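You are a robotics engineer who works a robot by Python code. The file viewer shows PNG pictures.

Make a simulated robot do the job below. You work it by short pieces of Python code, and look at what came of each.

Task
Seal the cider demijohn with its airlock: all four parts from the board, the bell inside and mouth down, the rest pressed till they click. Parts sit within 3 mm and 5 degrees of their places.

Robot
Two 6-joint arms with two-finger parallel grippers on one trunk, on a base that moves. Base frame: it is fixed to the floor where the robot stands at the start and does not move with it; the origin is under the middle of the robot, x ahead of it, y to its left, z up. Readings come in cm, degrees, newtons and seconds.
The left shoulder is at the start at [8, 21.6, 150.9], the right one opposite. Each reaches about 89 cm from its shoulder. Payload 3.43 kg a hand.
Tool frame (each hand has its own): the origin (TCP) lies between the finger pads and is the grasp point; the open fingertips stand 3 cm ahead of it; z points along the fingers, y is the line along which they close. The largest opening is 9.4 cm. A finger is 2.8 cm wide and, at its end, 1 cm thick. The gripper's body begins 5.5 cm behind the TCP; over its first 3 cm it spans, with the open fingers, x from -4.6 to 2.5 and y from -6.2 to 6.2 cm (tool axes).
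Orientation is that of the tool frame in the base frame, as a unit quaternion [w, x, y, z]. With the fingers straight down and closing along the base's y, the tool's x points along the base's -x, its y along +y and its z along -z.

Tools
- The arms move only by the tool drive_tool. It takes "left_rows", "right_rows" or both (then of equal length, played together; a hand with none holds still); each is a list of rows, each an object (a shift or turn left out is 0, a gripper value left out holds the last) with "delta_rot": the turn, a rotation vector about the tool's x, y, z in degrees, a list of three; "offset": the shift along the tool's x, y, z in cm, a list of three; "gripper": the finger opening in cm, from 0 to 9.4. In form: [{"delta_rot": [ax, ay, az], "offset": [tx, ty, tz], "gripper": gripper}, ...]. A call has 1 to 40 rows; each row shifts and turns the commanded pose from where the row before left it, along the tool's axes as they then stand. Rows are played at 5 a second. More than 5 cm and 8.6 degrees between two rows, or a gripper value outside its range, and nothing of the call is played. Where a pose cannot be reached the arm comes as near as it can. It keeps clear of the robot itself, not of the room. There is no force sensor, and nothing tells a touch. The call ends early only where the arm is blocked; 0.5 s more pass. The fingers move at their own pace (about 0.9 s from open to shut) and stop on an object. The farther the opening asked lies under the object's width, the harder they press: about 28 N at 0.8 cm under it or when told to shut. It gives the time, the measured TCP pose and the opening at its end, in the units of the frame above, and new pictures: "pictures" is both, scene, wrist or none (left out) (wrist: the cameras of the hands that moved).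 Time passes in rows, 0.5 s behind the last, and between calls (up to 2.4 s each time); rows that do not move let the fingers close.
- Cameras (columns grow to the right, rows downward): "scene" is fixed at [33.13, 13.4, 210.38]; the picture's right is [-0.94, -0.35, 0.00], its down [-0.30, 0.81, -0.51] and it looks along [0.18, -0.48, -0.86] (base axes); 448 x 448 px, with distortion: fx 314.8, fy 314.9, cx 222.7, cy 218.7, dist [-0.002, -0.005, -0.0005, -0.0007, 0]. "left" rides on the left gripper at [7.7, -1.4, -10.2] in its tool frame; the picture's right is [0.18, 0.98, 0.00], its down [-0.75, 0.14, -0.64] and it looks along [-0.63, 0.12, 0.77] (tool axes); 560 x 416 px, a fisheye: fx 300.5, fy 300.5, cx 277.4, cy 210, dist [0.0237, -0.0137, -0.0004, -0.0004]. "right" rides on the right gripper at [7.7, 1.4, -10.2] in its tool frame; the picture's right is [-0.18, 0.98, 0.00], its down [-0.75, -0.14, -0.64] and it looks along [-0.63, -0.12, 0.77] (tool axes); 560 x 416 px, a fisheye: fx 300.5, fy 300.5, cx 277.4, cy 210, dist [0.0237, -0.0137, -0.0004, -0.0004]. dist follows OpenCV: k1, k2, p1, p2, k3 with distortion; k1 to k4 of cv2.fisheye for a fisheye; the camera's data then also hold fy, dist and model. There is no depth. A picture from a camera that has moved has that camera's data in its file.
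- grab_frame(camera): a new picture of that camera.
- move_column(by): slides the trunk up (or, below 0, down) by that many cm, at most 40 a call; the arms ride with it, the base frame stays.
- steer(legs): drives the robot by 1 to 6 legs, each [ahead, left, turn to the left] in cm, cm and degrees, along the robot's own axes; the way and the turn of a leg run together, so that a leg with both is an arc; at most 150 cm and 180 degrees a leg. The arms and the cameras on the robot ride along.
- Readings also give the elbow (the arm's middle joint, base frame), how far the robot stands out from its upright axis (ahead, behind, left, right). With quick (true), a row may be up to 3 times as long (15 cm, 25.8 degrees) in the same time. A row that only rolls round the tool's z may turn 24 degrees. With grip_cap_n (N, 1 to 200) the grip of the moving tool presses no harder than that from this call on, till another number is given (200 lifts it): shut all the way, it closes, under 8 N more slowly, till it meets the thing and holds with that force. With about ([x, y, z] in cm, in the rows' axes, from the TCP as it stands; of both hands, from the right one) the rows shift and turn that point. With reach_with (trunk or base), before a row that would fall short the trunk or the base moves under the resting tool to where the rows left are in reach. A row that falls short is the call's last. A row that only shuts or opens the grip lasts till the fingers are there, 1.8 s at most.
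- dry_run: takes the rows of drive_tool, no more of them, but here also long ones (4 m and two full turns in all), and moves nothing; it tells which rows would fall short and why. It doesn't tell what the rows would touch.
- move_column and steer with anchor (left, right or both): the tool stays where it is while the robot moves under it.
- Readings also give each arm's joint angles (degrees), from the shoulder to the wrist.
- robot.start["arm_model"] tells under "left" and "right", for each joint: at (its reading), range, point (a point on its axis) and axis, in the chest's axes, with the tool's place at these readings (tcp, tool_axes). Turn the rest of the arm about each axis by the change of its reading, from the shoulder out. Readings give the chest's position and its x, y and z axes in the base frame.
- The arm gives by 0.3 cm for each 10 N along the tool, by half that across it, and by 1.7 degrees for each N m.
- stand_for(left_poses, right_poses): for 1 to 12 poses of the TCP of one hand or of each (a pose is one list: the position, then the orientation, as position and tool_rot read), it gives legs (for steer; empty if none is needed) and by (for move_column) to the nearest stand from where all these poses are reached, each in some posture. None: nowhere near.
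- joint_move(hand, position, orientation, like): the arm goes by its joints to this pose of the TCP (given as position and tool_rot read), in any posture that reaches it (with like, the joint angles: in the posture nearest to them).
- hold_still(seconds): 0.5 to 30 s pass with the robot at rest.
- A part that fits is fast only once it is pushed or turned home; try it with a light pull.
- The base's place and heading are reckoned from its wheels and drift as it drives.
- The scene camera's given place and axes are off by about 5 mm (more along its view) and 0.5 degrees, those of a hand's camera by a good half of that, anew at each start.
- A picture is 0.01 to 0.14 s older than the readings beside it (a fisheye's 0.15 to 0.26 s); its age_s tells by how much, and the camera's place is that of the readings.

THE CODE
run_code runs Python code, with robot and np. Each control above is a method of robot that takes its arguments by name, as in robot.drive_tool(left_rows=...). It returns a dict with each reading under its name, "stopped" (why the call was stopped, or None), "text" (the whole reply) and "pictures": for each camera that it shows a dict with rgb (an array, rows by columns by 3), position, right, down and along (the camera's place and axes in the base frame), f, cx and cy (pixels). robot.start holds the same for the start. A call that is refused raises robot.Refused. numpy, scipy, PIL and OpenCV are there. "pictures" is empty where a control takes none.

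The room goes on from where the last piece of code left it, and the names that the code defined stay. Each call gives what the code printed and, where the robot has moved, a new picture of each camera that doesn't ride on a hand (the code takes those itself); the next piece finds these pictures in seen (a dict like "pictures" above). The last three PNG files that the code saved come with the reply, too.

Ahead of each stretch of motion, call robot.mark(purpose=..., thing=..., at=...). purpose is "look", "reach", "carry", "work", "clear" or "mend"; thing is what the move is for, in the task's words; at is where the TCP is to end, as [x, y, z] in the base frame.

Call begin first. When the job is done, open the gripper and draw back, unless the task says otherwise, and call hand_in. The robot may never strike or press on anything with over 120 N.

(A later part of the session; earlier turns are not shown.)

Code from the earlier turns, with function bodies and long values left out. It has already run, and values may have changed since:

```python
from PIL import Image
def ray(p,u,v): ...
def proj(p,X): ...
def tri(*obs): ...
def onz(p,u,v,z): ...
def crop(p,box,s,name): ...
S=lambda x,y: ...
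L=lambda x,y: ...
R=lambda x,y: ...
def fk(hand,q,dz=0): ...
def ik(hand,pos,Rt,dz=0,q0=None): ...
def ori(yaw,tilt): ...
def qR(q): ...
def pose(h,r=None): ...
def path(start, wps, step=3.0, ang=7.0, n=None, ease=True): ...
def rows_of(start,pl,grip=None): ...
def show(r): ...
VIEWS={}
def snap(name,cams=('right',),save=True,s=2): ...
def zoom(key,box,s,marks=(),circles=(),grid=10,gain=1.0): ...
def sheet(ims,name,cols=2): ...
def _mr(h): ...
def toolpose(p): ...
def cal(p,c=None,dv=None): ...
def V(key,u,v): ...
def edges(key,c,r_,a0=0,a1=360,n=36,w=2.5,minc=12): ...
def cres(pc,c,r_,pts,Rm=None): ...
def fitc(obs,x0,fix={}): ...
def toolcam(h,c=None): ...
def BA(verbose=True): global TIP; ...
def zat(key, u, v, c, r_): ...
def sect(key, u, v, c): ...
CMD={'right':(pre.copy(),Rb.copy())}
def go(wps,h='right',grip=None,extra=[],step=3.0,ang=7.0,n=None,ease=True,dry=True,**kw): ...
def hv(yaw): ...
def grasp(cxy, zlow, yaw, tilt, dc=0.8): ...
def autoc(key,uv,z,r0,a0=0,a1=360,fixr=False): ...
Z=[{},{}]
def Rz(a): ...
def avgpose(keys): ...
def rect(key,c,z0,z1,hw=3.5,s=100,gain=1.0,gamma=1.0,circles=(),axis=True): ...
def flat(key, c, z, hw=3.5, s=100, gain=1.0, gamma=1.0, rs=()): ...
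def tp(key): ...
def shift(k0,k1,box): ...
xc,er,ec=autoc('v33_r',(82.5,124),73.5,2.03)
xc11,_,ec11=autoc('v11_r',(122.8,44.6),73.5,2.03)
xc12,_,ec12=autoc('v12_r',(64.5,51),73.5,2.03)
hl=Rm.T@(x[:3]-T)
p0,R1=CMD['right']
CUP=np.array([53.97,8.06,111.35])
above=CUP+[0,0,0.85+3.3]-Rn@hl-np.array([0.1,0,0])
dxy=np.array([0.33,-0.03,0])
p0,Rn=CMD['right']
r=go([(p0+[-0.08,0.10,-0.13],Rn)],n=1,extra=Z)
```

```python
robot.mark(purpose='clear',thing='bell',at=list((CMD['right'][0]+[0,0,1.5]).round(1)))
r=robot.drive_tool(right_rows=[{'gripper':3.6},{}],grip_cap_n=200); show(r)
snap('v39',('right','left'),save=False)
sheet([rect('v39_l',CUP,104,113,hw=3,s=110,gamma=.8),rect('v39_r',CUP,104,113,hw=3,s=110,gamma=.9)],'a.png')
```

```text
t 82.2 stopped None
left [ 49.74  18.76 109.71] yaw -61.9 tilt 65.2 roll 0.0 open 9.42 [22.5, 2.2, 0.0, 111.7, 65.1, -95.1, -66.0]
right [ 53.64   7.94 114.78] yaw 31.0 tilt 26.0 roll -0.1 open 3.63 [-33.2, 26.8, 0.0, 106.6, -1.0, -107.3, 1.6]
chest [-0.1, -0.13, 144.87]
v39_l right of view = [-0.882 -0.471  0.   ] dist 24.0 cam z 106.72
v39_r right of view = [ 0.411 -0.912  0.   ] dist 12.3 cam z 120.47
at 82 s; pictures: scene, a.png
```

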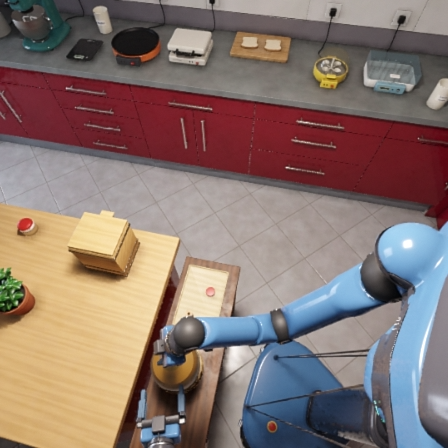

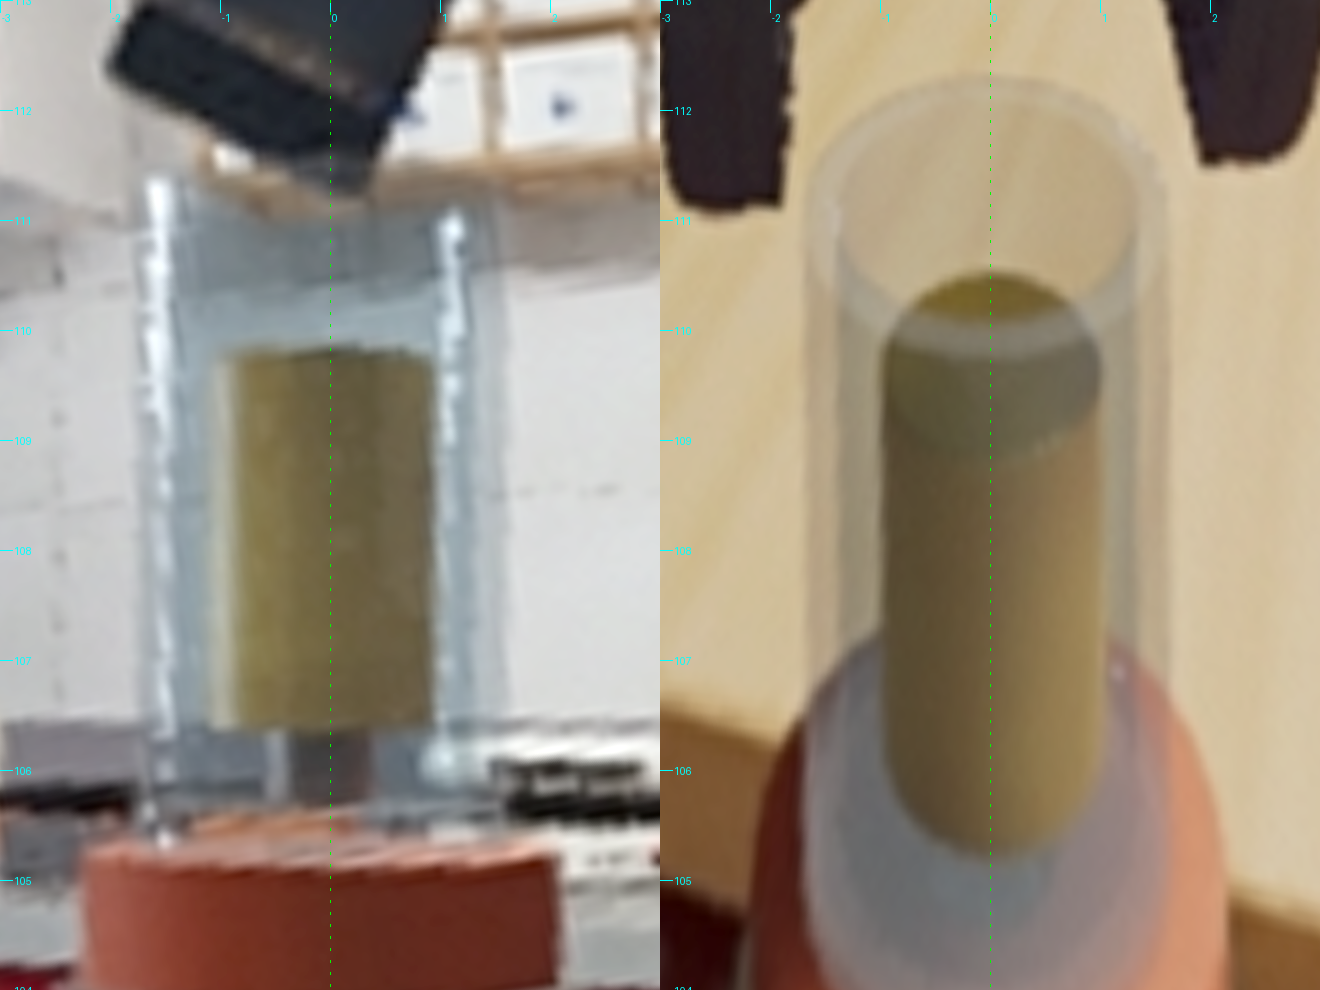

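```python
p0,Rn=CMD['right']
CP=np.array([54.45,-24.57,73.75])
Gc=grasp(CP,72.82,-3,21,0.55); print(Gc[0])
robot.mark(purpose='reach',thing='cap',at=list(Gc[0].round(1)))
preC=Gc[0]+np.array([-1.0,0,3.6])
r=go([(p0+[-0.3,-0.8,1.5],Rn),(p0+[0,-7,0.5],ori(25,26)),((53.5,-13,103),ori(12,24)),((53,-23,88),ori(0,21.5)),(preC,Gc[1])],step=3.8,grip=lambda n:[None]*3+[7.5]*(n-3),extra=Z)
if r:
    snap('v40',('right','left'),save=False)
    x,er,e=autoc('v40_r',tuple(proj(cal(VIEWS['v40_r']),CP)[0]),73.75,2.01); print('cap',x,er,len(e),fitc([('v40_r',e)],x,{3:2.01}),fitc([('v40_r',e),('v33_r',ec),('v11_r',ec11),('v12_r',ec12)],x))
    zoom('v40_r',(140,30,420,230),4,circles=[(CP,2.01),([CP[0],CP[1],72.62],2.01)],grid=20).save('a.png')
```

```text
[ 54.08572963 -24.5509094   76.10453801]
t 86.2 stopped None
left [ 49.72  18.76 109.72] yaw -61.9 tilt 65.2 roll 0.0 open 9.42 [22.5, 2.2, 0.0, 111.7, 65.1, -95.1, -66.0]
right [ 53.07 -24.56  79.57] yaw -2.9 tilt 21.2 roll 0.2 open 7.5 [4.1, 6.0, 0.0, 71.7, 0.7, -56.4, -1.5]
chest [-0.12, -0.13, 144.87]
rows 19 err [-0.02 -0.01 -0.13] [-0.22 -0.2  -0.05]
cap [ 54.36 -24.55  73.75   2.02] 0.4 33 (array([ 54.31, -24.55,  73.8 ,   2.01]), 0.4) (array([ 54.43, -24.57,  73.71,   2.02]), 0.48)
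at 86 s; pictures: scene, a.png
```

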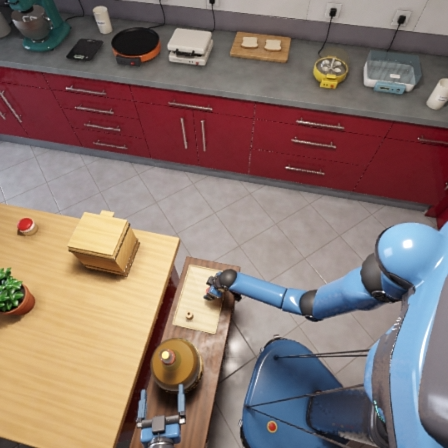

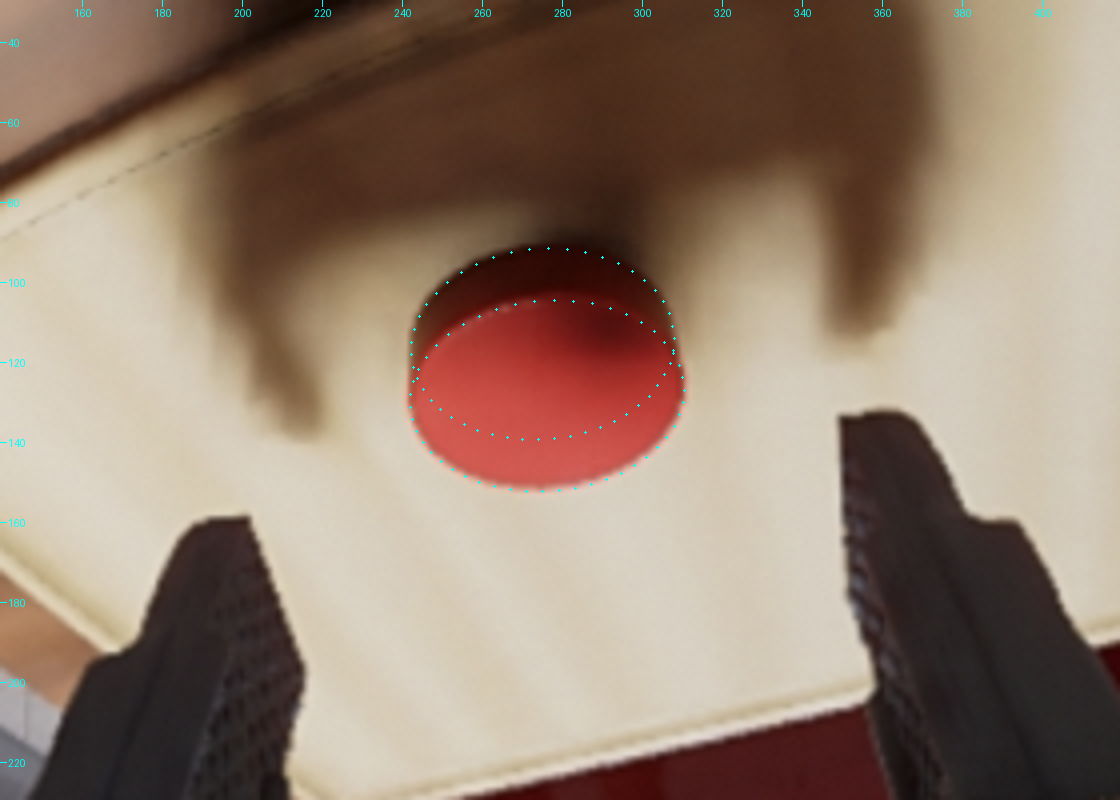

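```python
CP=np.array([54.4,-24.56,73.72])
Gc=grasp(CP,72.84,-3,21,0.55)
r=go([Gc],step=1.1,grip=lambda n:[None]*(n-1)+[6.5],extra=Z)
snap('v41',('right',),save=False)
x,er,e=autoc('v41_r',tuple(proj(cal(VIEWS['v41_r']),CP)[0]),73.72,2.02); print('cap',x,er,len(e),fitc([('v41_r',e)],x,{3:2.02}))
T,Rm=tp('v41_r'); print('corner',T+Rm@np.array([1.36,0,3]), 'in tool',Rm.T@(x[:3]-T))
zoom('v41_r',(160,70,400,230),5,circles=[(CP,2.01),([CP[0],CP[1],72.6],2.01)],grid=20).save('a.png')
```

```text
t 87.7 stopped None
left [ 49.73  18.75 109.71] yaw -61.9 tilt 65.2 roll 0.0 open 9.42 [22.5, 2.2, 0.0, 111.7, 65.1, -95.1, -66.0]
right [ 54.2  -24.61  76.12] yaw -2.9 tilt 21.2 roll 0.3 open 6.54 [4.0, 10.7, 0.0, 58.7, 0.8, -48.1, -1.6]
chest [-0.11, -0.14, 144.87]
rows 7 err [ 0.16 -0.07 -0.  ] [-0.33 -0.2  -0.02]
cap [ 54.3  -24.51  73.72   2.02] 0.25 30 (array([ 54.31, -24.51,  73.71,   2.02]), 0.25)
corner [ 53.94110887 -24.5565216   72.85911556] in tool [0.71572365 0.06794942 2.32740802]
at 88 s; pictures: scene, a.png
```

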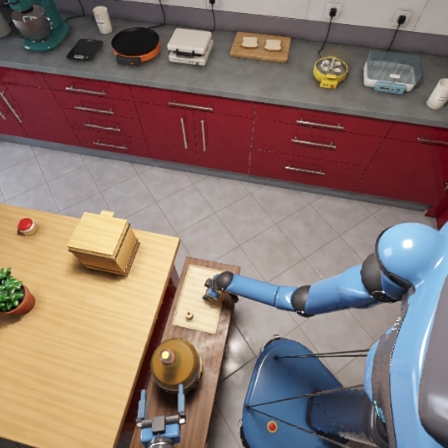

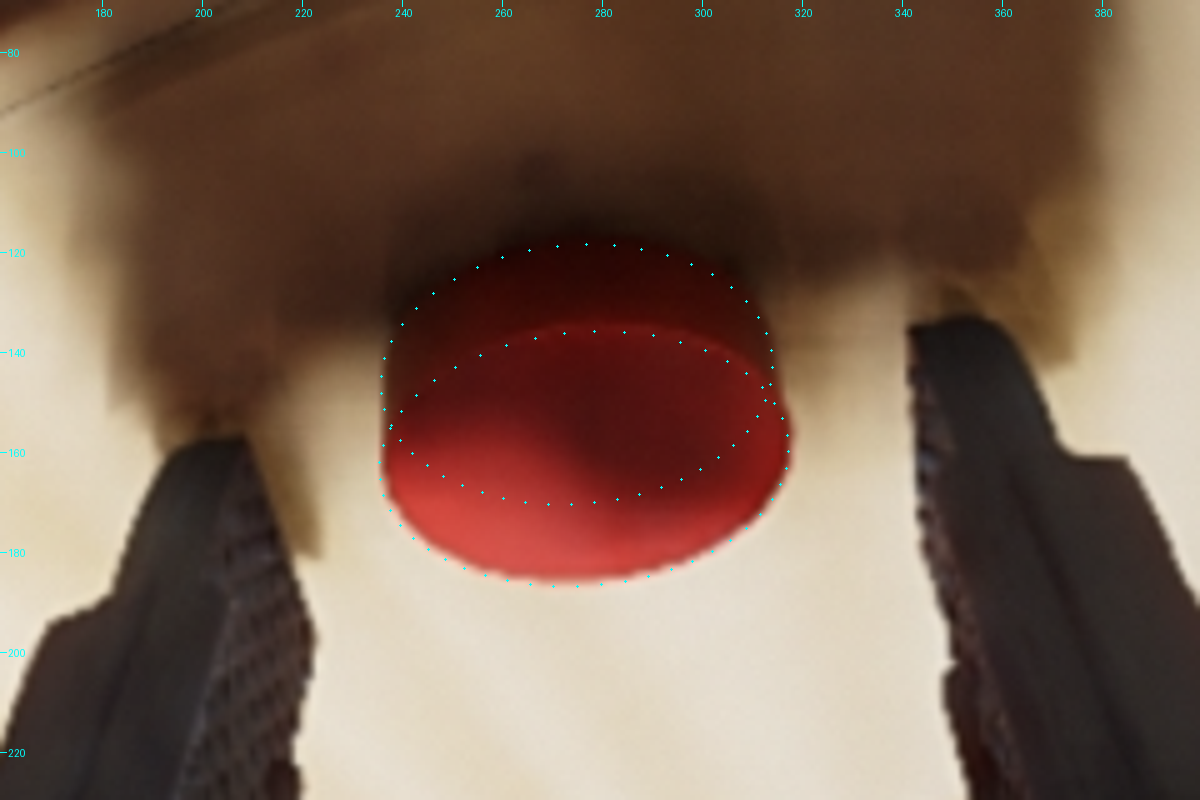

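```python
p0,R1=CMD['right']
r=go([(p0+[-0.15,0.05,-0.08],R1)],n=1,grip=0.0,extra=[{'gripper':0.0},{}])
snap('v42',('right',),save=False)
x,er,e=autoc('v42_r',tuple(proj(cal(VIEWS['v42_r']),CP)[0]),73.72,2.02); print('cap',x,er,len(e))
T,Rm=tp('v42_r'); hc=Rm.T@(x[:3]-T); print('corner',T+Rm@np.array([1.36,0,3]), 'in tool',hc)
zoom('v42_r',(160,70,400,230),5,circles=[(x[:3],2.01),([x[0],x[1],72.6],2.01)],grid=20,gain=1.4).save('a.png')
```

```text
t 88.4 stopped None
left [ 49.72  18.76 109.72] yaw -61.9 tilt 65.2 roll 0.0 open 9.42 [22.5, 2.2, 0.0, 111.7, 65.1, -95.1, -66.0]
right [ 53.97 -24.49  76.14] yaw -2.9 tilt 21.2 roll 0.2 open 3.95 [4.0, 10.4, 0.0, 59.0, 0.6, -48.2, -1.4]
chest [-0.13, -0.13, 144.87]
rows 3 err [0.08 0.   0.1 ] [-0.22 -0.2  -0.05]
cap [ 54.34 -24.55  73.72   2.05] 0.46 31
corner [ 53.7545244  -24.47944746  72.82076142] in tool [ 0.48588916 -0.03915392  2.37487076]
at 88 s; pictures: scene, a.png
```

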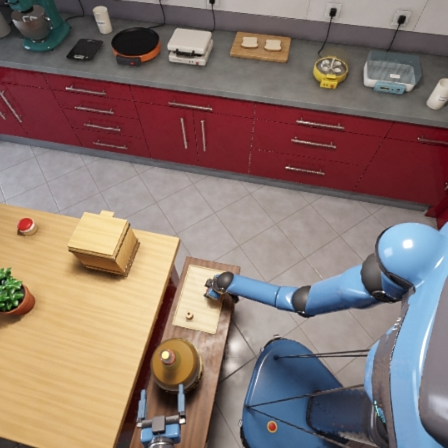

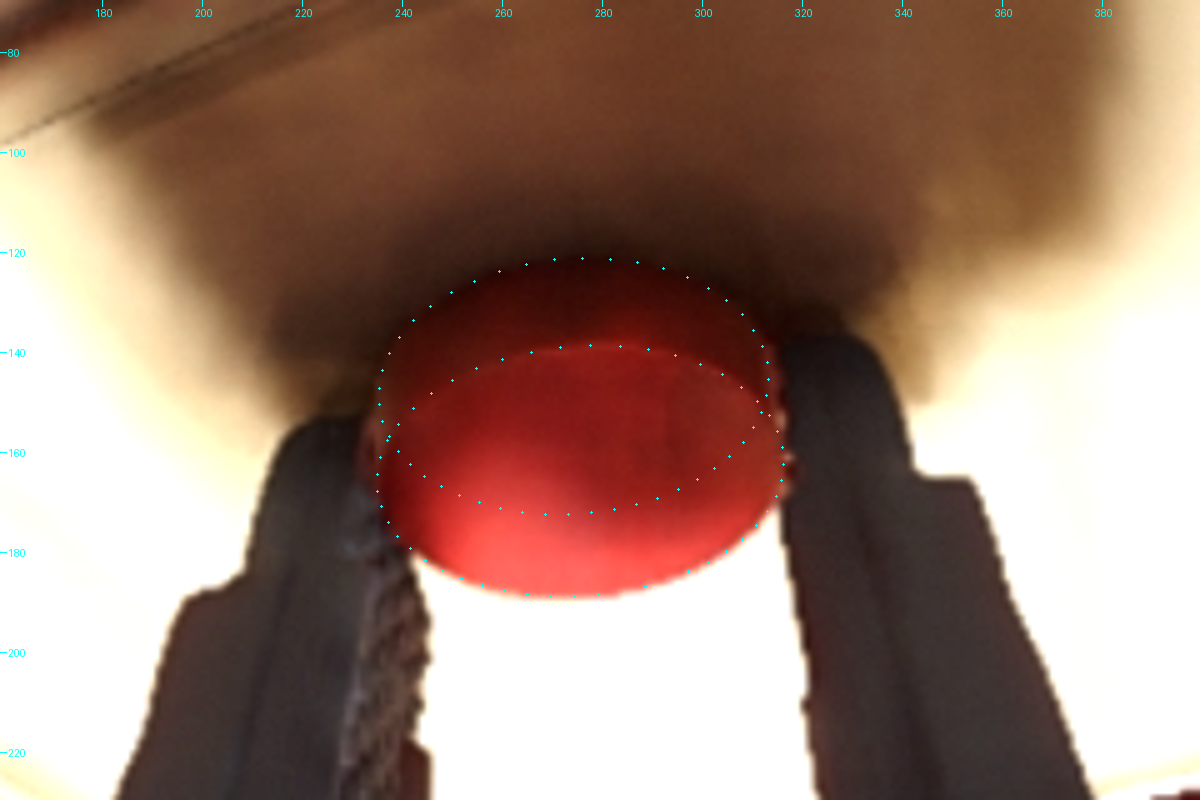

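```python
p0,R1=CMD['right']; Rn=Rz(34)@R1
above=CUP+[0,0,0.8+1.13]-Rn@hc+np.array([0.1,0.0,0]); print(above)
robot.mark(purpose='carry',thing='cap',at=list((above-[0,0,1.6]).round(1)))
r=go([(p0+[0,0.3,5.0],R1),((55,-19,94),Rz(6)@R1),((57,-7,111.5),Rz(20)@R1),((55.5,2.5,116.0),Rz(29)@R1),(above,Rn)],step=3.7,extra=Z)
if r:
    snap('v43',('right','left'),save=False)
    print(shift('v11_l','v43_l',(240,15,320,65)))
    sheet([rect('v43_l',CUP,106,115,hw=3,s=110,gamma=.8),rect('v43_r',CUP,106,115,hw=3,s=110,gamma=.9)],'a.png')
```

```text
[ 53.70914371   7.88885393 115.67125995]
t 92.9 stopped None
left [ 49.75  18.73 109.71] yaw -61.9 tilt 65.0 roll 0.1 open 9.42 [22.5, 2.2, 0.0, 111.7, 65.1, -95.1, -66.0]
right [ 53.92   7.99 115.74] yaw 30.8 tilt 21.1 roll 0.2 open 3.95 [-32.9, 30.7, 0.0, 103.2, -0.6, -112.9, 1.7]
chest [-0.09, -0.17, 144.87]
rows 21 err [0.21 0.1  0.07] [-0.09 -0.08  0.23]
[-0.03 -0.07]
v43_l right of view = [-0.882 -0.471  0.   ] dist 23.9 cam z 106.73
v43_r right of view = [ 0.41  -0.912  0.   ] dist 11.5 cam z 122.48
at 93 s; pictures: scene, a.png
```

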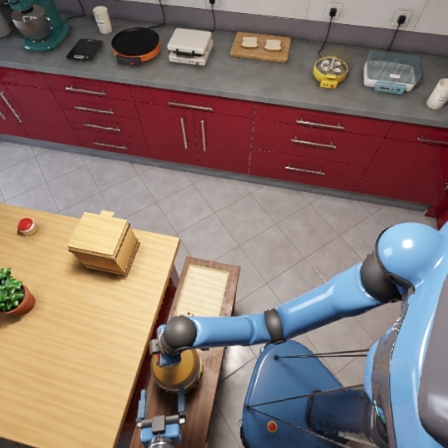

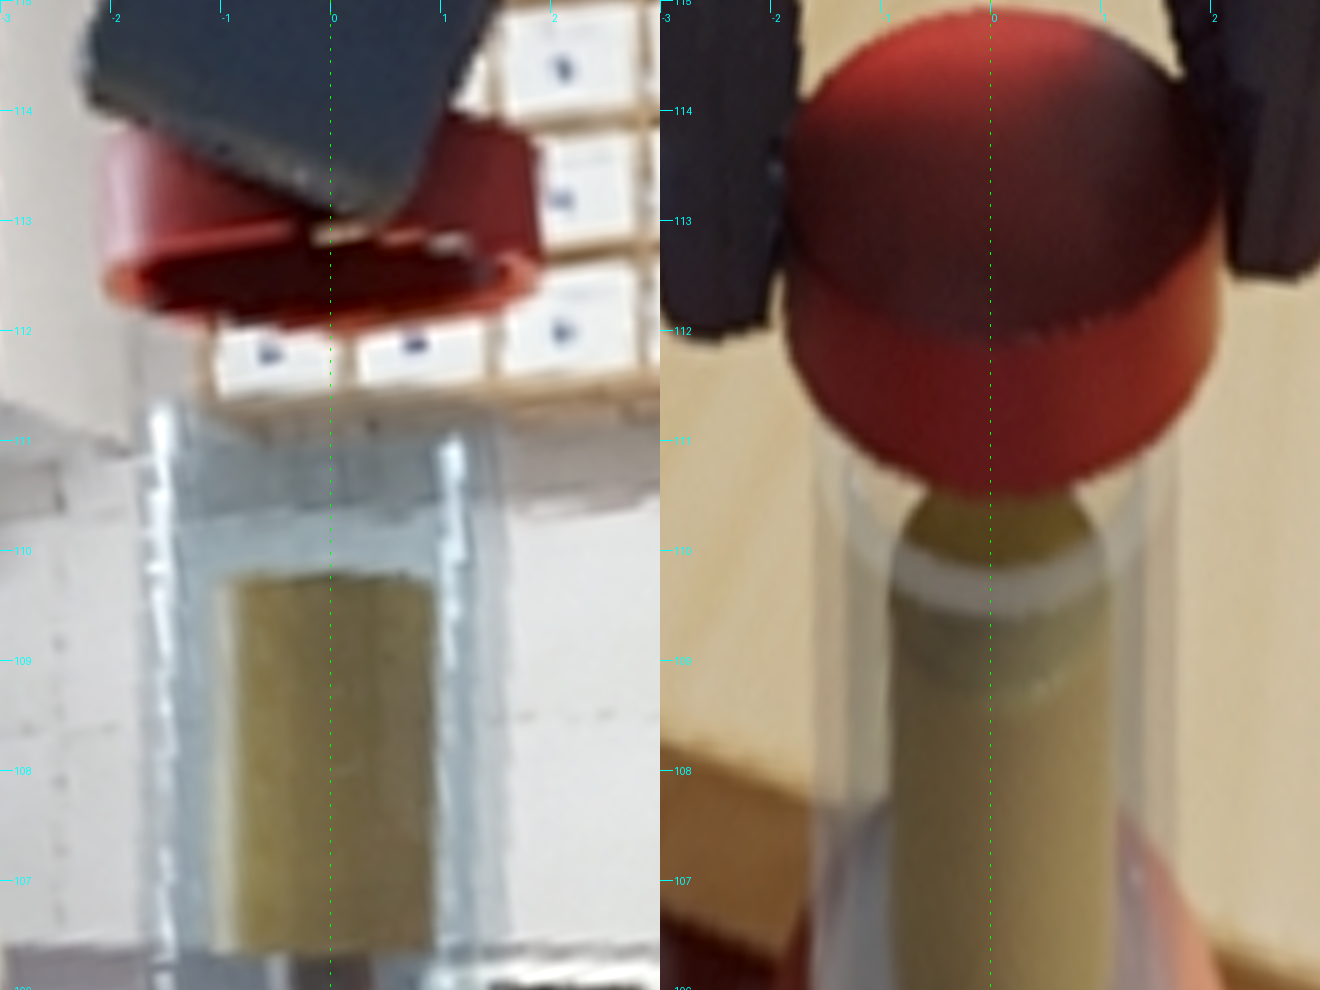

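```python
p0,Rn=CMD['right']; dxy=np.array([-0.04,0.05,0])
robot.mark(purpose='work',thing='cap',at=list((p0+dxy-[0,0,1.95]).round(1)))
r=go([(p0+dxy-[0,0,0.6],Rn),(p0+dxy-[0,0,1.85],Rn)],step=0.45,extra=Z)
snap('v44',('right','left'),save=False)
print(shift('v11_l','v44_l',(240,15,320,65)))
sheet([rect('v44_l',CUP,103,114,hw=3,s=100,gamma=.8),rect('v44_r',CUP,103,114,hw=3,s=100,gamma=.9)],'a.png')
```

```text
t 94.4 stopped None
left [ 49.77  18.77 109.69] yaw -61.8 tilt 65.1 roll 0.1 open 9.42 [22.5, 2.2, 0.0, 111.7, 65.1, -95.1, -66.0]
right [ 53.73   7.95 113.85] yaw 30.9 tilt 21.1 roll 0.1 open 3.95 [-33.1, 28.7, 0.0, 102.5, -0.7, -110.1, 1.9]
chest [-0.06, -0.12, 144.87]
rows 7 err [0.06 0.01 0.03] [-0.11 -0.08  0.12]
[-0.4   0.08]
v44_l right of view = [-0.883 -0.47   0.   ] dist 23.9 cam z 106.71
v44_r right of view = [ 0.402 -0.915  0.   ] dist 11.7 cam z 120.52
at 94 s; pictures: scene, a.png
```

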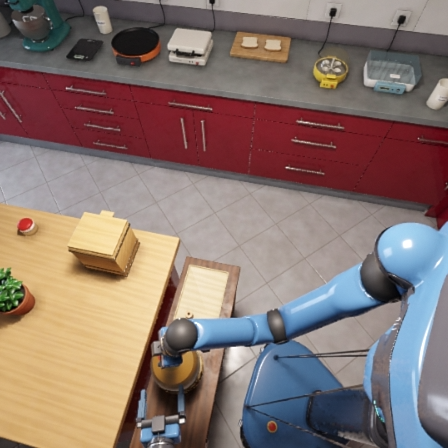

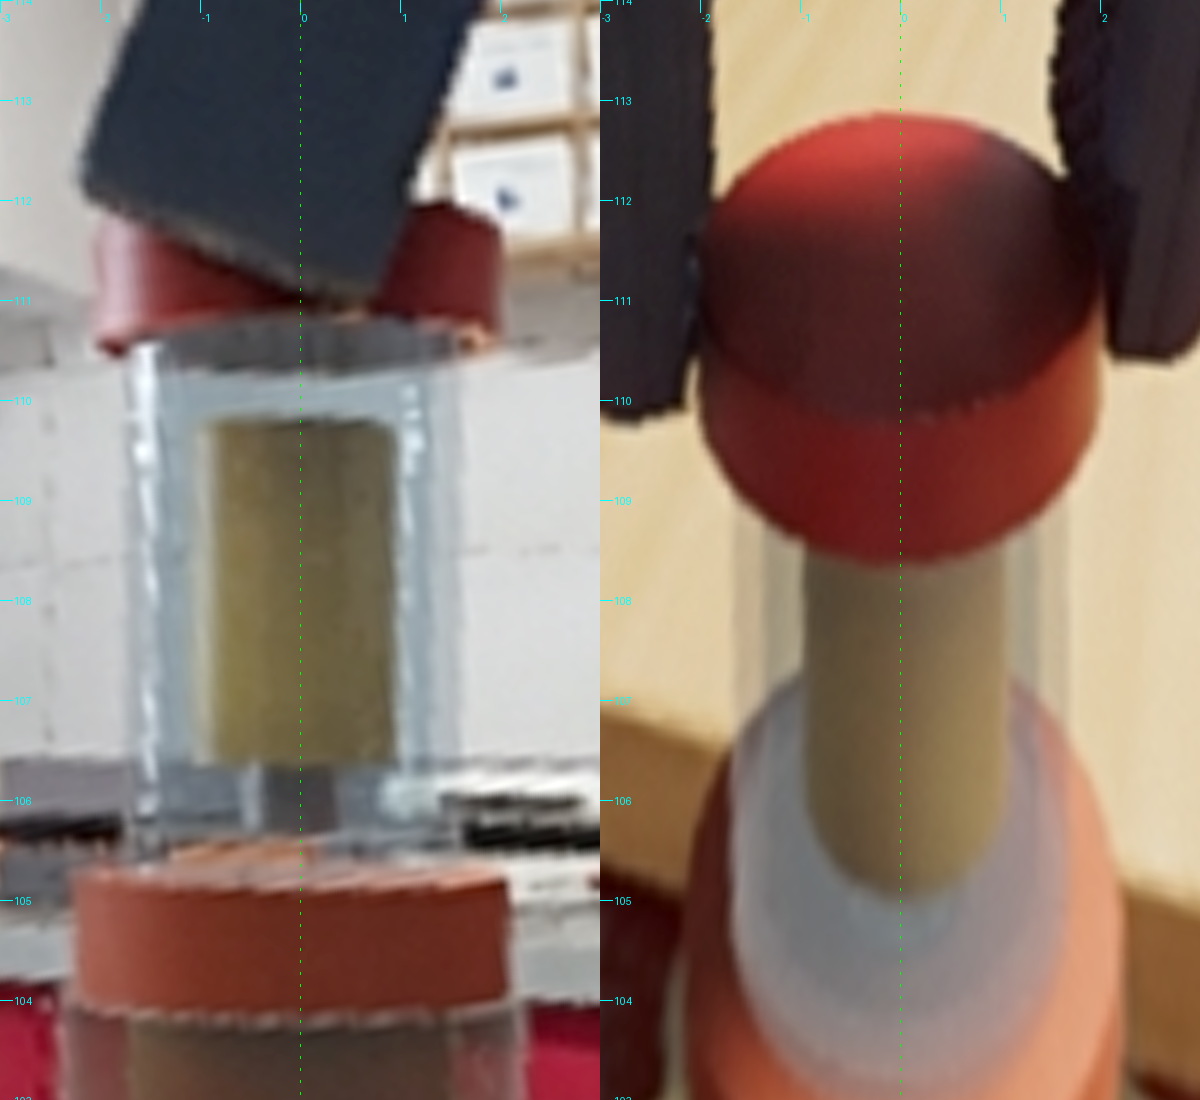

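```python
p0,Rn=CMD['right']; capseat=p0+0.08*hv(20)-[0,0,0.1]
r=go([(capseat,Rn),(capseat+0.38*hv(15)-[0,0,0.78],Rn)],n=5,extra=Z)
snap('v45',('right','left'),save=False)
print(shift('v11_l','v45_l',(240,15,320,65)),r['chest axes'])
sheet([rect('v45_l',CUP,103,114,hw=3,s=100,gamma=.8),rect('v45_r',CUP,103,114,hw=3,s=100,gamma=.9)],'a.png')
```

```text
t 95.9 stopped None
left [ 49.63  18.72 109.69] yaw -61.9 tilt 65.2 roll 0.2 open 9.42 [22.5, 2.2, 0.0, 111.7, 65.1, -95.1, -66.1]
right [ 53.83   7.88 113.7 ] yaw 30.9 tilt 21.1 roll 0.1 open 3.95 [-33.0, 29.1, 0.0, 101.2, -0.6, -109.3, 1.8]
chest [-0.31, -0.06, 144.84]
rows 7 err [-0.28 -0.18  0.76] [-0.11 -0.08  0.12]
[ 2.14 -0.61] [[1.0, -0.0001, 0.002], [0.0001, 1.0, 0.0006], [-0.002, -0.0006, 1.0]]
v45_l right of view = [-0.879 -0.477  0.   ] dist 23.9 cam z 106.75
v45_r right of view = [ 0.411 -0.912  0.   ] dist 11.5 cam z 120.29
at 96 s; pictures: scene, a.png
```

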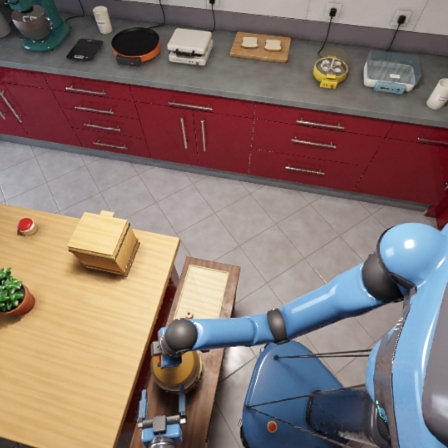

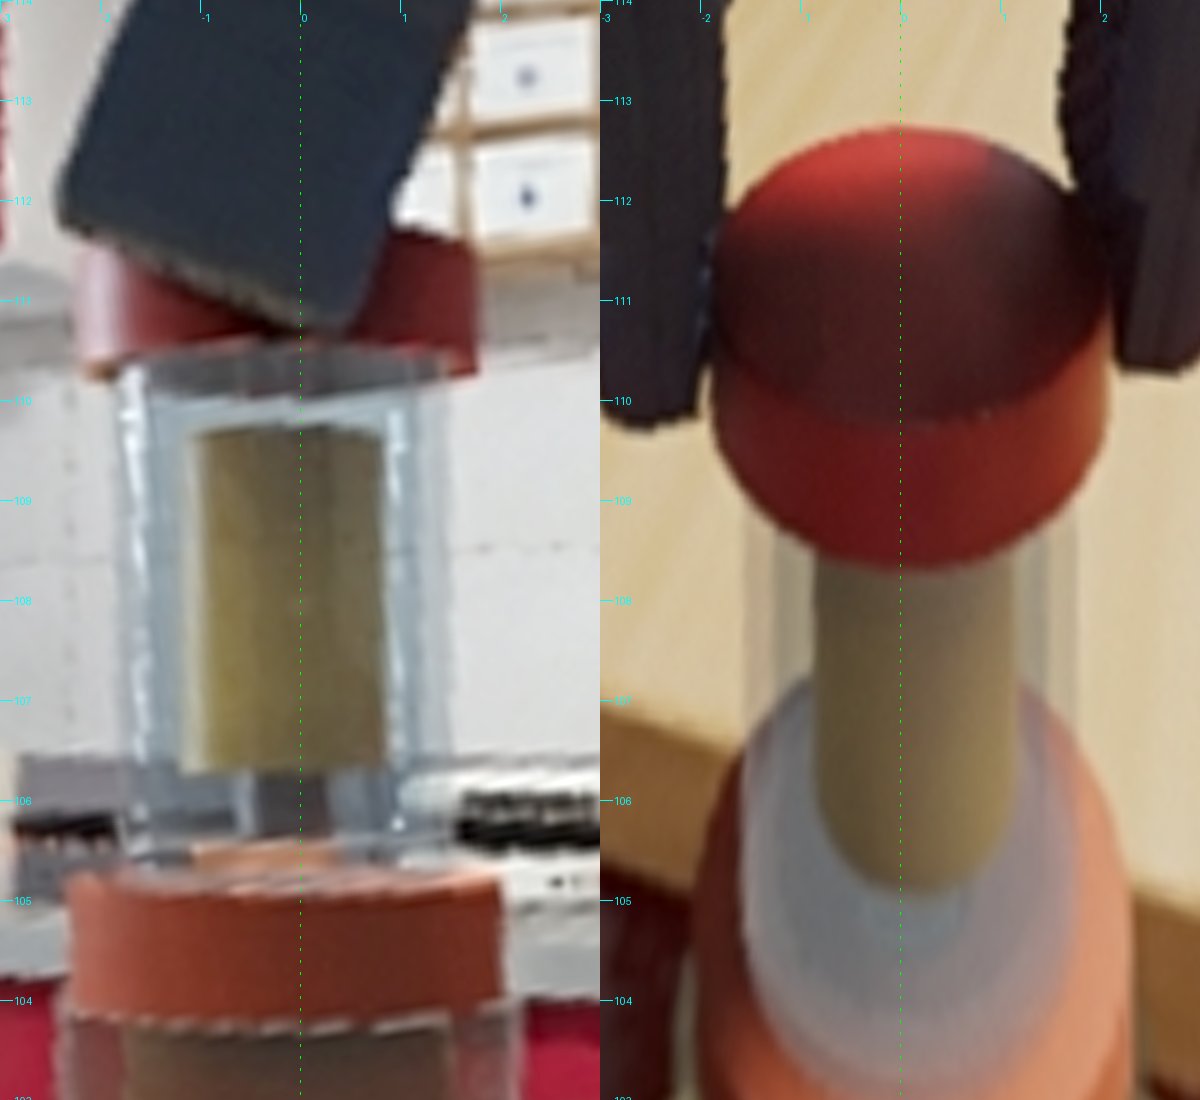

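```python
p0,Rn=CMD['right']; print(capseat)
q=capseat-0.03*hv(20)
r=go([((q[0],q[1],113.55),Rn),((q[0]-0.05,q[1]-0.01,113.76),Rn)],n=6,extra=Z+[{}])
snap('v46',('right','left'),save=False)
print(shift('v11_l','v46_l',(240,15,320,65)),r['chest axes'])
sheet([rect(k,CUP,103,113,hw=2.5,s=100,gamma=.8) for k in ('v44_l','v45_l','v46_l')],'a.png',3)
sheet([zoom(k,(218,80,296,195),7,gain=1.2) for k in ('v45_l','v46_l')],'b.png')
```

```text
[ 53.74431912   7.96621554 113.72125995]
t 98.5 stopped None
left [ 49.82  18.82 109.65] yaw -61.8 tilt 65.1 roll 0.1 open 9.42 [22.5, 2.2, 0.0, 111.7, 65.1, -95.1, -66.0]
right [ 53.69   7.94 113.76] yaw 30.9 tilt 21.1 roll 0.1 open 3.95 [-33.0, 28.6, 0.0, 102.5, -0.7, -109.9, 1.8]
chest [-0.01, 0.01, 144.81]
rows 9 err [ 0.02 -0.01  0.  ] [-0.11 -0.08  0.12]
[-0.07 -0.18] [[1.0, 0.0001, -0.0003], [-0.0001, 1.0, -0.0002], [0.0003, 0.0002, 1.0]]
v44_l right of view = [-0.883 -0.47   0.   ] dist 23.9 cam z 106.71
v45_l right of view = [-0.879 -0.477  0.   ] dist 23.9 cam z 106.75
v46_l right of view = [-0.883 -0.469  0.   ] dist 23.9 cam z 106.68
at 98 s; pictures: scene, a.png, b.png
```

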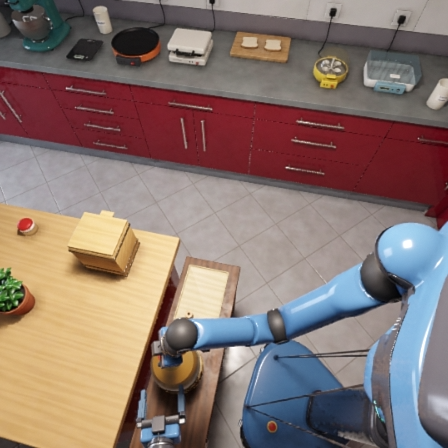

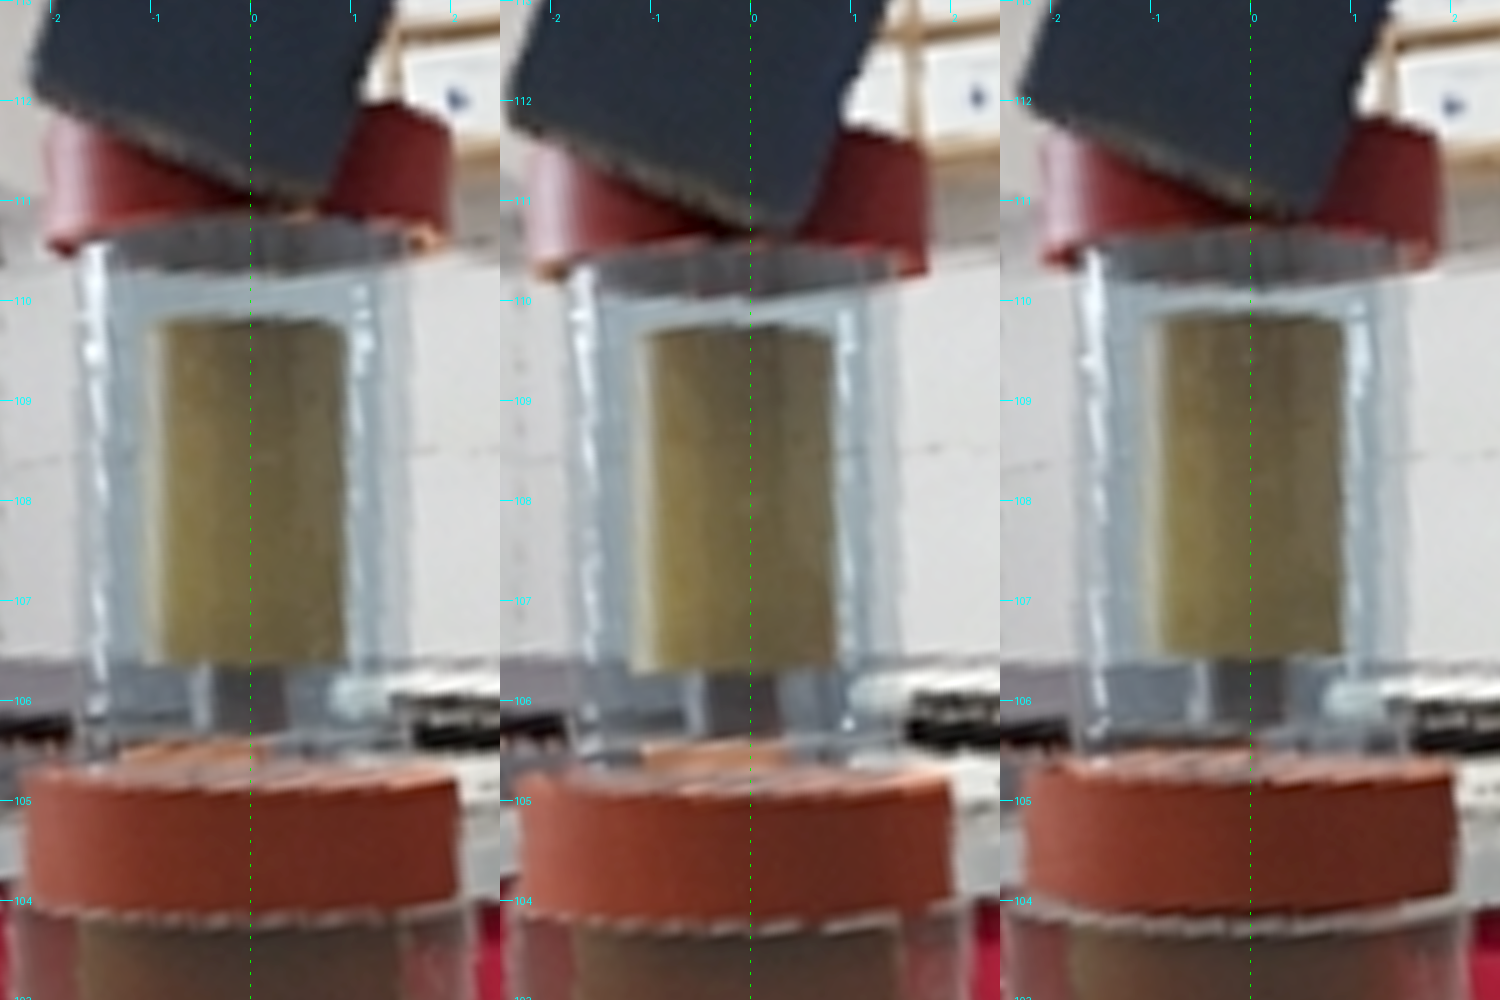

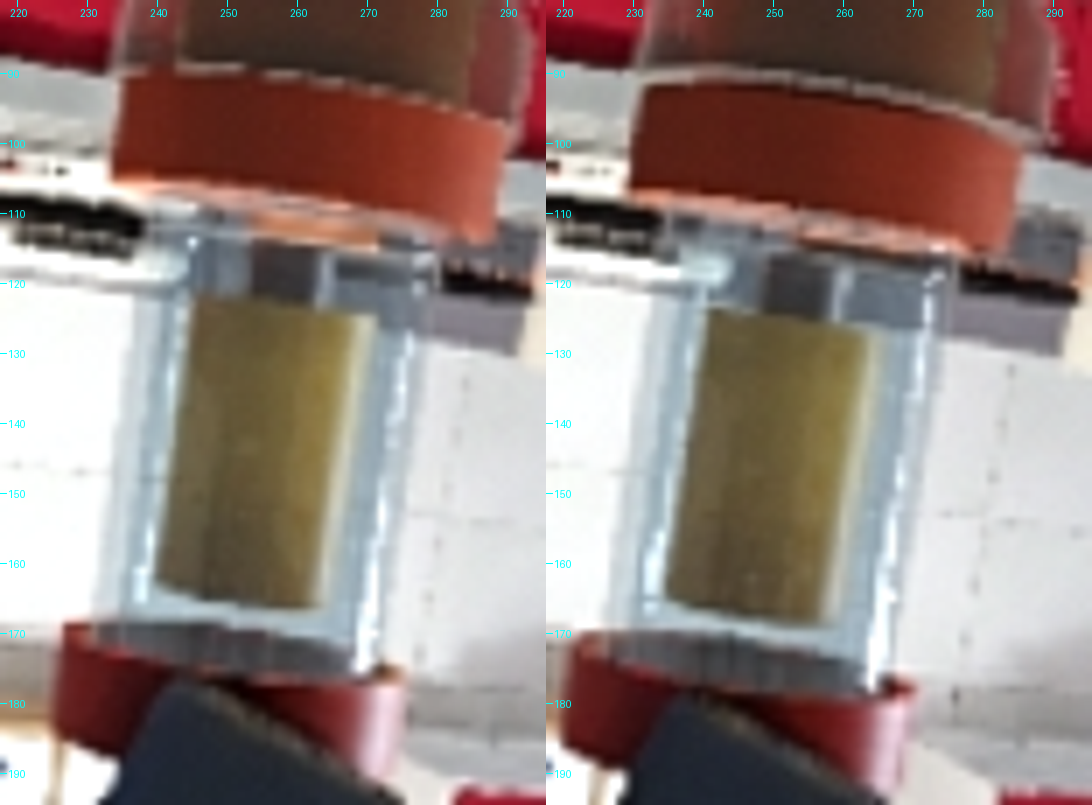

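```python
p0,Rn=CMD['right']
r=go([(p0+[0,0,0.6],Rn)],n=3,extra=Z)
snap('v47',('right','left'),save=False)
print(shift('v11_l','v47_l',(240,15,320,65)))
sheet([rect(k,CUP,101,113,hw=2.6,s=90,gamma=.8) for k in ('v44_l','v46_l','v47_l')],'a.png',3)
```

```text
t 99.5 stopped None
left [ 49.83  18.81 109.64] yaw -61.8 tilt 65.1 roll 0.1 open 9.42 [22.5, 2.2, 0.0, 111.7, 65.1, -95.1, -66.0]
right [ 53.71   7.85 114.32] yaw 30.9 tilt 21.0 roll 0.0 open 3.95 [-33.1, 29.1, 0.0, 102.9, -0.7, -110.9, 1.8]
chest [-0.0, -0.01, 144.81]
rows 5 err [ 0.04 -0.1  -0.04] [-0.   -0.05  0.1 ]
[-0.17 -0.04]
v44_l right of view = [-0.883 -0.47   0.   ] dist 23.9 cam z 106.71
v46_l right of view = [-0.883 -0.469  0.   ] dist 23.9 cam z 106.68
v47_l right of view = [-0.884 -0.468  0.   ] dist 23.9 cam z 106.68
at 100 s; pictures: scene, a.png
```

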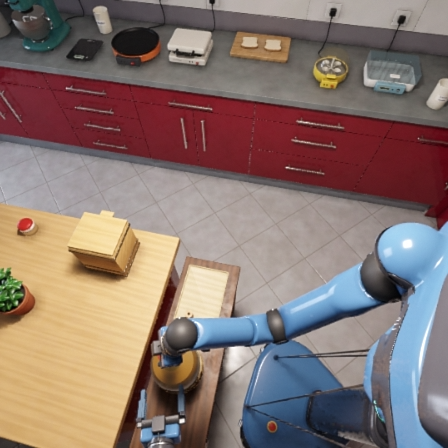

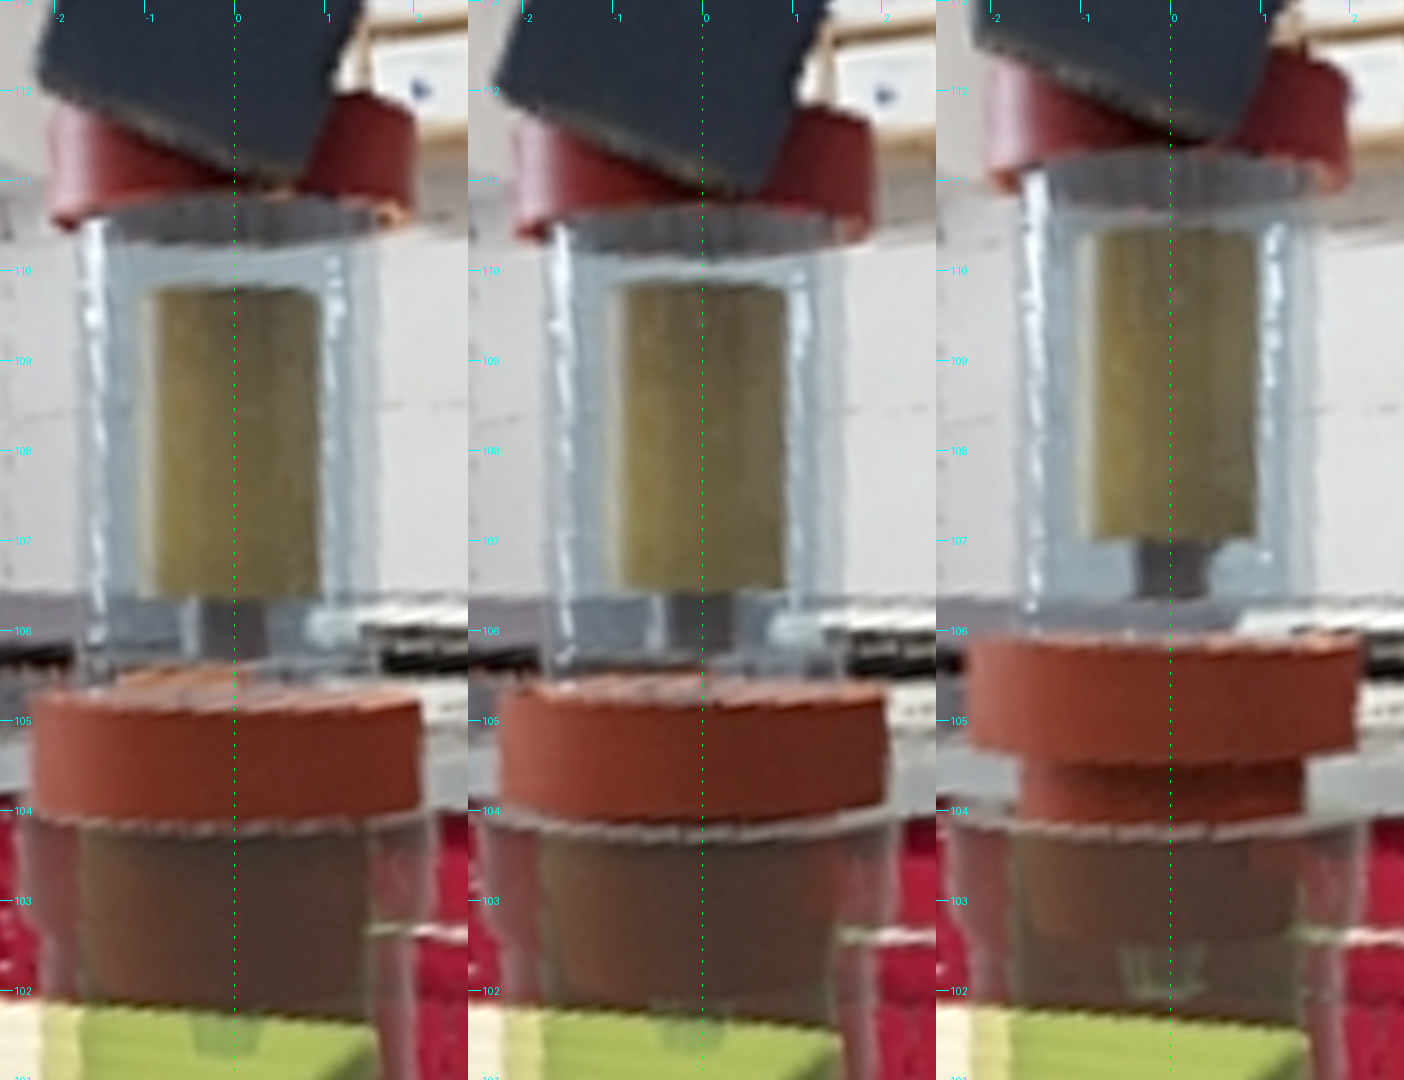

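```python
p0,Rn=CMD['right']
Gf=grasp((53.97,8.06),104.32,31,21,0.45); print(Gf[0])
robot.mark(purpose='mend',thing='bung',at=list(Gf[0].round(1)))
r=go([(p0-[0,0,0.62],Rn)],n=2,extra=[{'gripper':6.2},{}])
tgt=Gf[0]-np.array([0.04,-0.02,0.0])
r=go([(tgt,Rn)],step=1.5,extra=Z)
snap('v48',('right','left'),save=False)
print(shift('v11_l','v48_l',(240,15,320,65)))
sheet([rect('v48_l',CUP,102,115,hw=3.5,s=80,gamma=.8),rect('v48_r',CUP,100,113,hw=3.8,s=80,gamma=.8)],'a.png')
```

```text
[ 53.74304758   7.92363323 107.60453801]
t 101.1 stopped None
left [ 49.81  18.8  109.65] yaw -61.9 tilt 65.3 roll 0.1 open 9.42 [22.5, 2.2, 0.0, 111.7, 65.1, -95.1, -66.0]
right [ 53.64   7.86 113.73] yaw 30.8 tilt 21.0 roll -0.0 open 6.17 [-33.1, 28.7, 0.0, 102.5, -0.7, -110.1, 1.8]
chest [-0.03, -0.02, 144.81]
rows 4 err [-0.03 -0.09 -0.01] [ 0.13 -0.02  0.19]
t 102.6 stopped None
left [ 49.81  18.8  109.65] yaw -61.9 tilt 65.3 roll 0.1 open 9.42 [22.5, 2.2, 0.0, 111.7, 65.1, -95.1, -66.0]
right [ 53.68   7.9  107.58] yaw 30.8 tilt 21.0 roll -0.0 open 6.17 [-33.1, 23.9, 0.0, 97.9, -0.7, -100.9, 2.0]
chest [-0.03, -0.02, 144.81]
rows 7 err [-0.02 -0.04 -0.02] [ 0.13 -0.02  0.19]
[ 0.04 -0.09]
v48_l right of view = [-0.883 -0.469  0.   ] dist 23.9 cam z 106.67
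v48_r right of view = [ 0.407 -0.913  0.   ] dist 11.7 cam z 114.27
at 103 s; pictures: scene, a.png
```

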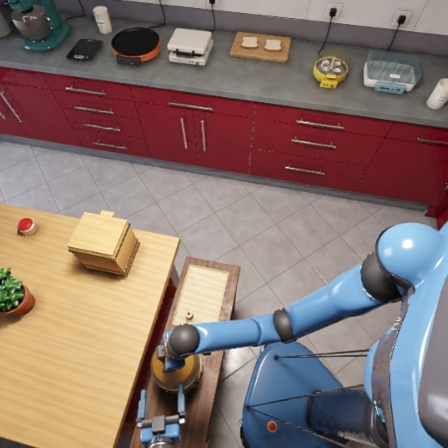

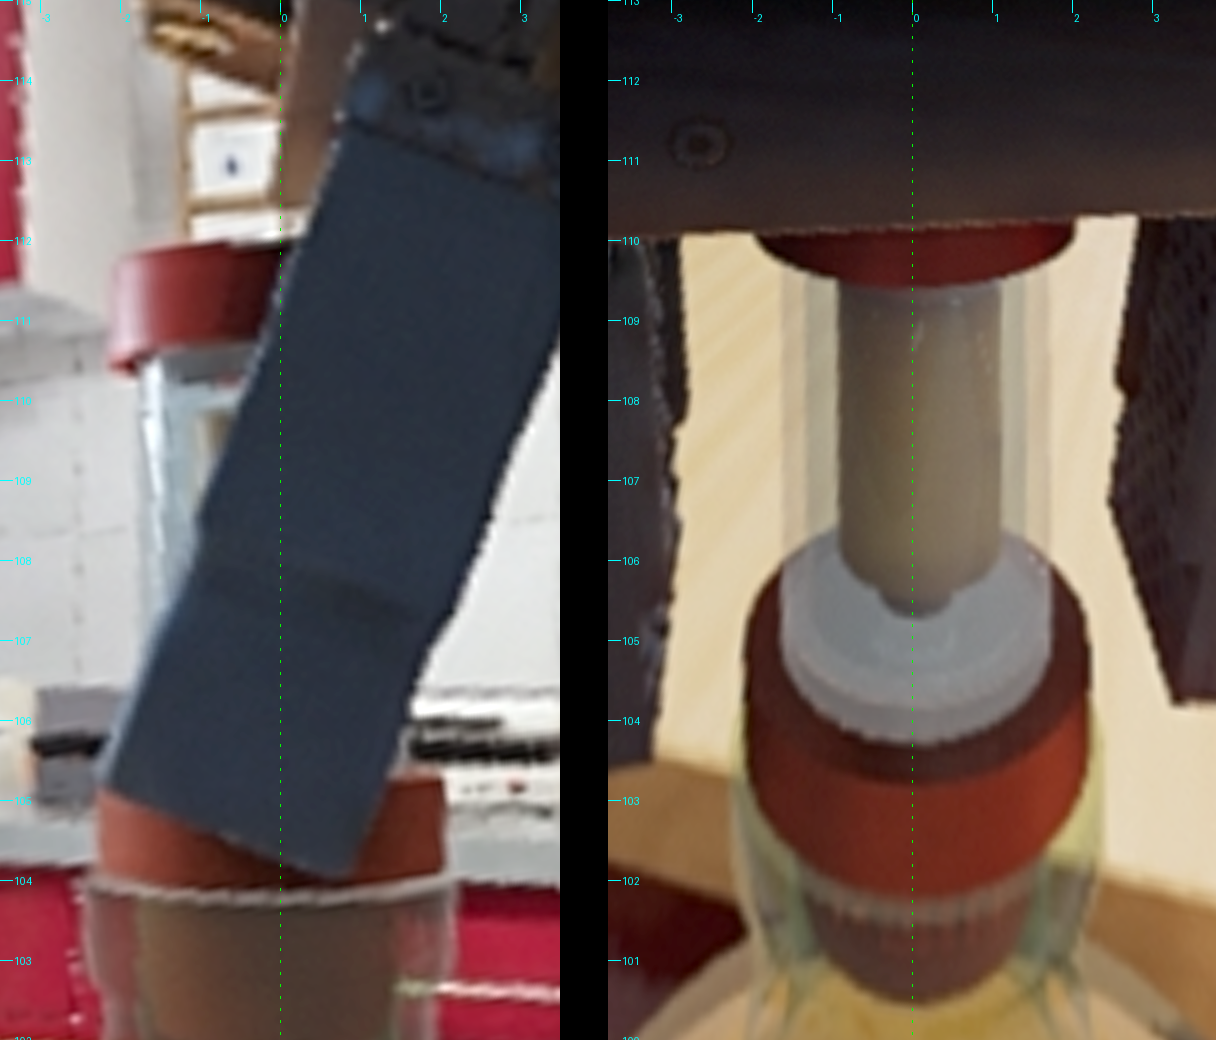

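```python
p0,Rn=CMD['right']; Gq=p0+0.12*hv(31)
r=go([(Gq,Rn)],n=1,extra=[{'gripper':0.0}])
snap('v49',('right','left'),save=False)
r=go([(Gq+[0,0,5.9],Rn)],step=1.5,extra=Z)
snap('v50',('right','left'),save=False)
sheet([rect('v49_l',CUP,101,114,hw=3.5,s=70,gamma=.8),rect('v50_l',CUP,101,114,hw=3.5,s=70,gamma=.8),rect('v50_r',CUP,99,112,hw=3.5,s=70,gamma=.8)],'a.png',3)
```

```text
t 104.0 stopped None
left [ 49.8   18.8  109.65] yaw -61.9 tilt 65.3 roll 0.1 open 9.42 [22.5, 2.2, 0.0, 111.7, 65.1, -95.1, -66.0]
right [ 53.82   7.89 107.69] yaw 30.9 tilt 21.0 roll 0.0 open 4.35 [-33.1, 24.2, 0.0, 97.5, -0.7, -100.8, 1.9]
chest [-0.04, -0.02, 144.81]
rows 2 err [ 0.01 -0.12  0.09] [-0.   -0.05  0.1 ]
t 105.5 stopped None
left [ 49.81  18.8  109.64] yaw -61.9 tilt 65.3 roll 0.1 open 9.42 [22.5, 2.2, 0.0, 111.7, 65.1, -95.1, -66.0]
right [ 53.83   7.96 113.53] yaw 30.9 tilt 21.0 roll 0.0 open 4.35 [-33.1, 28.7, 0.0, 102.0, -0.7, -109.7, 1.8]
chest [-0.02, -0.01, 144.81]
rows 7 err [ 0.02 -0.05  0.03] [-0.   -0.05  0.1 ]
v49_l right of view = [-0.883 -0.469  0.   ] dist 23.9 cam z 106.67
v50_l right of view = [-0.883 -0.469  0.   ] dist 23.9 cam z 106.67
v50_r right of view = [ 0.402 -0.916  0.   ] dist 11.6 cam z 120.25
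at 106 s; pictures: scene, a.png
```

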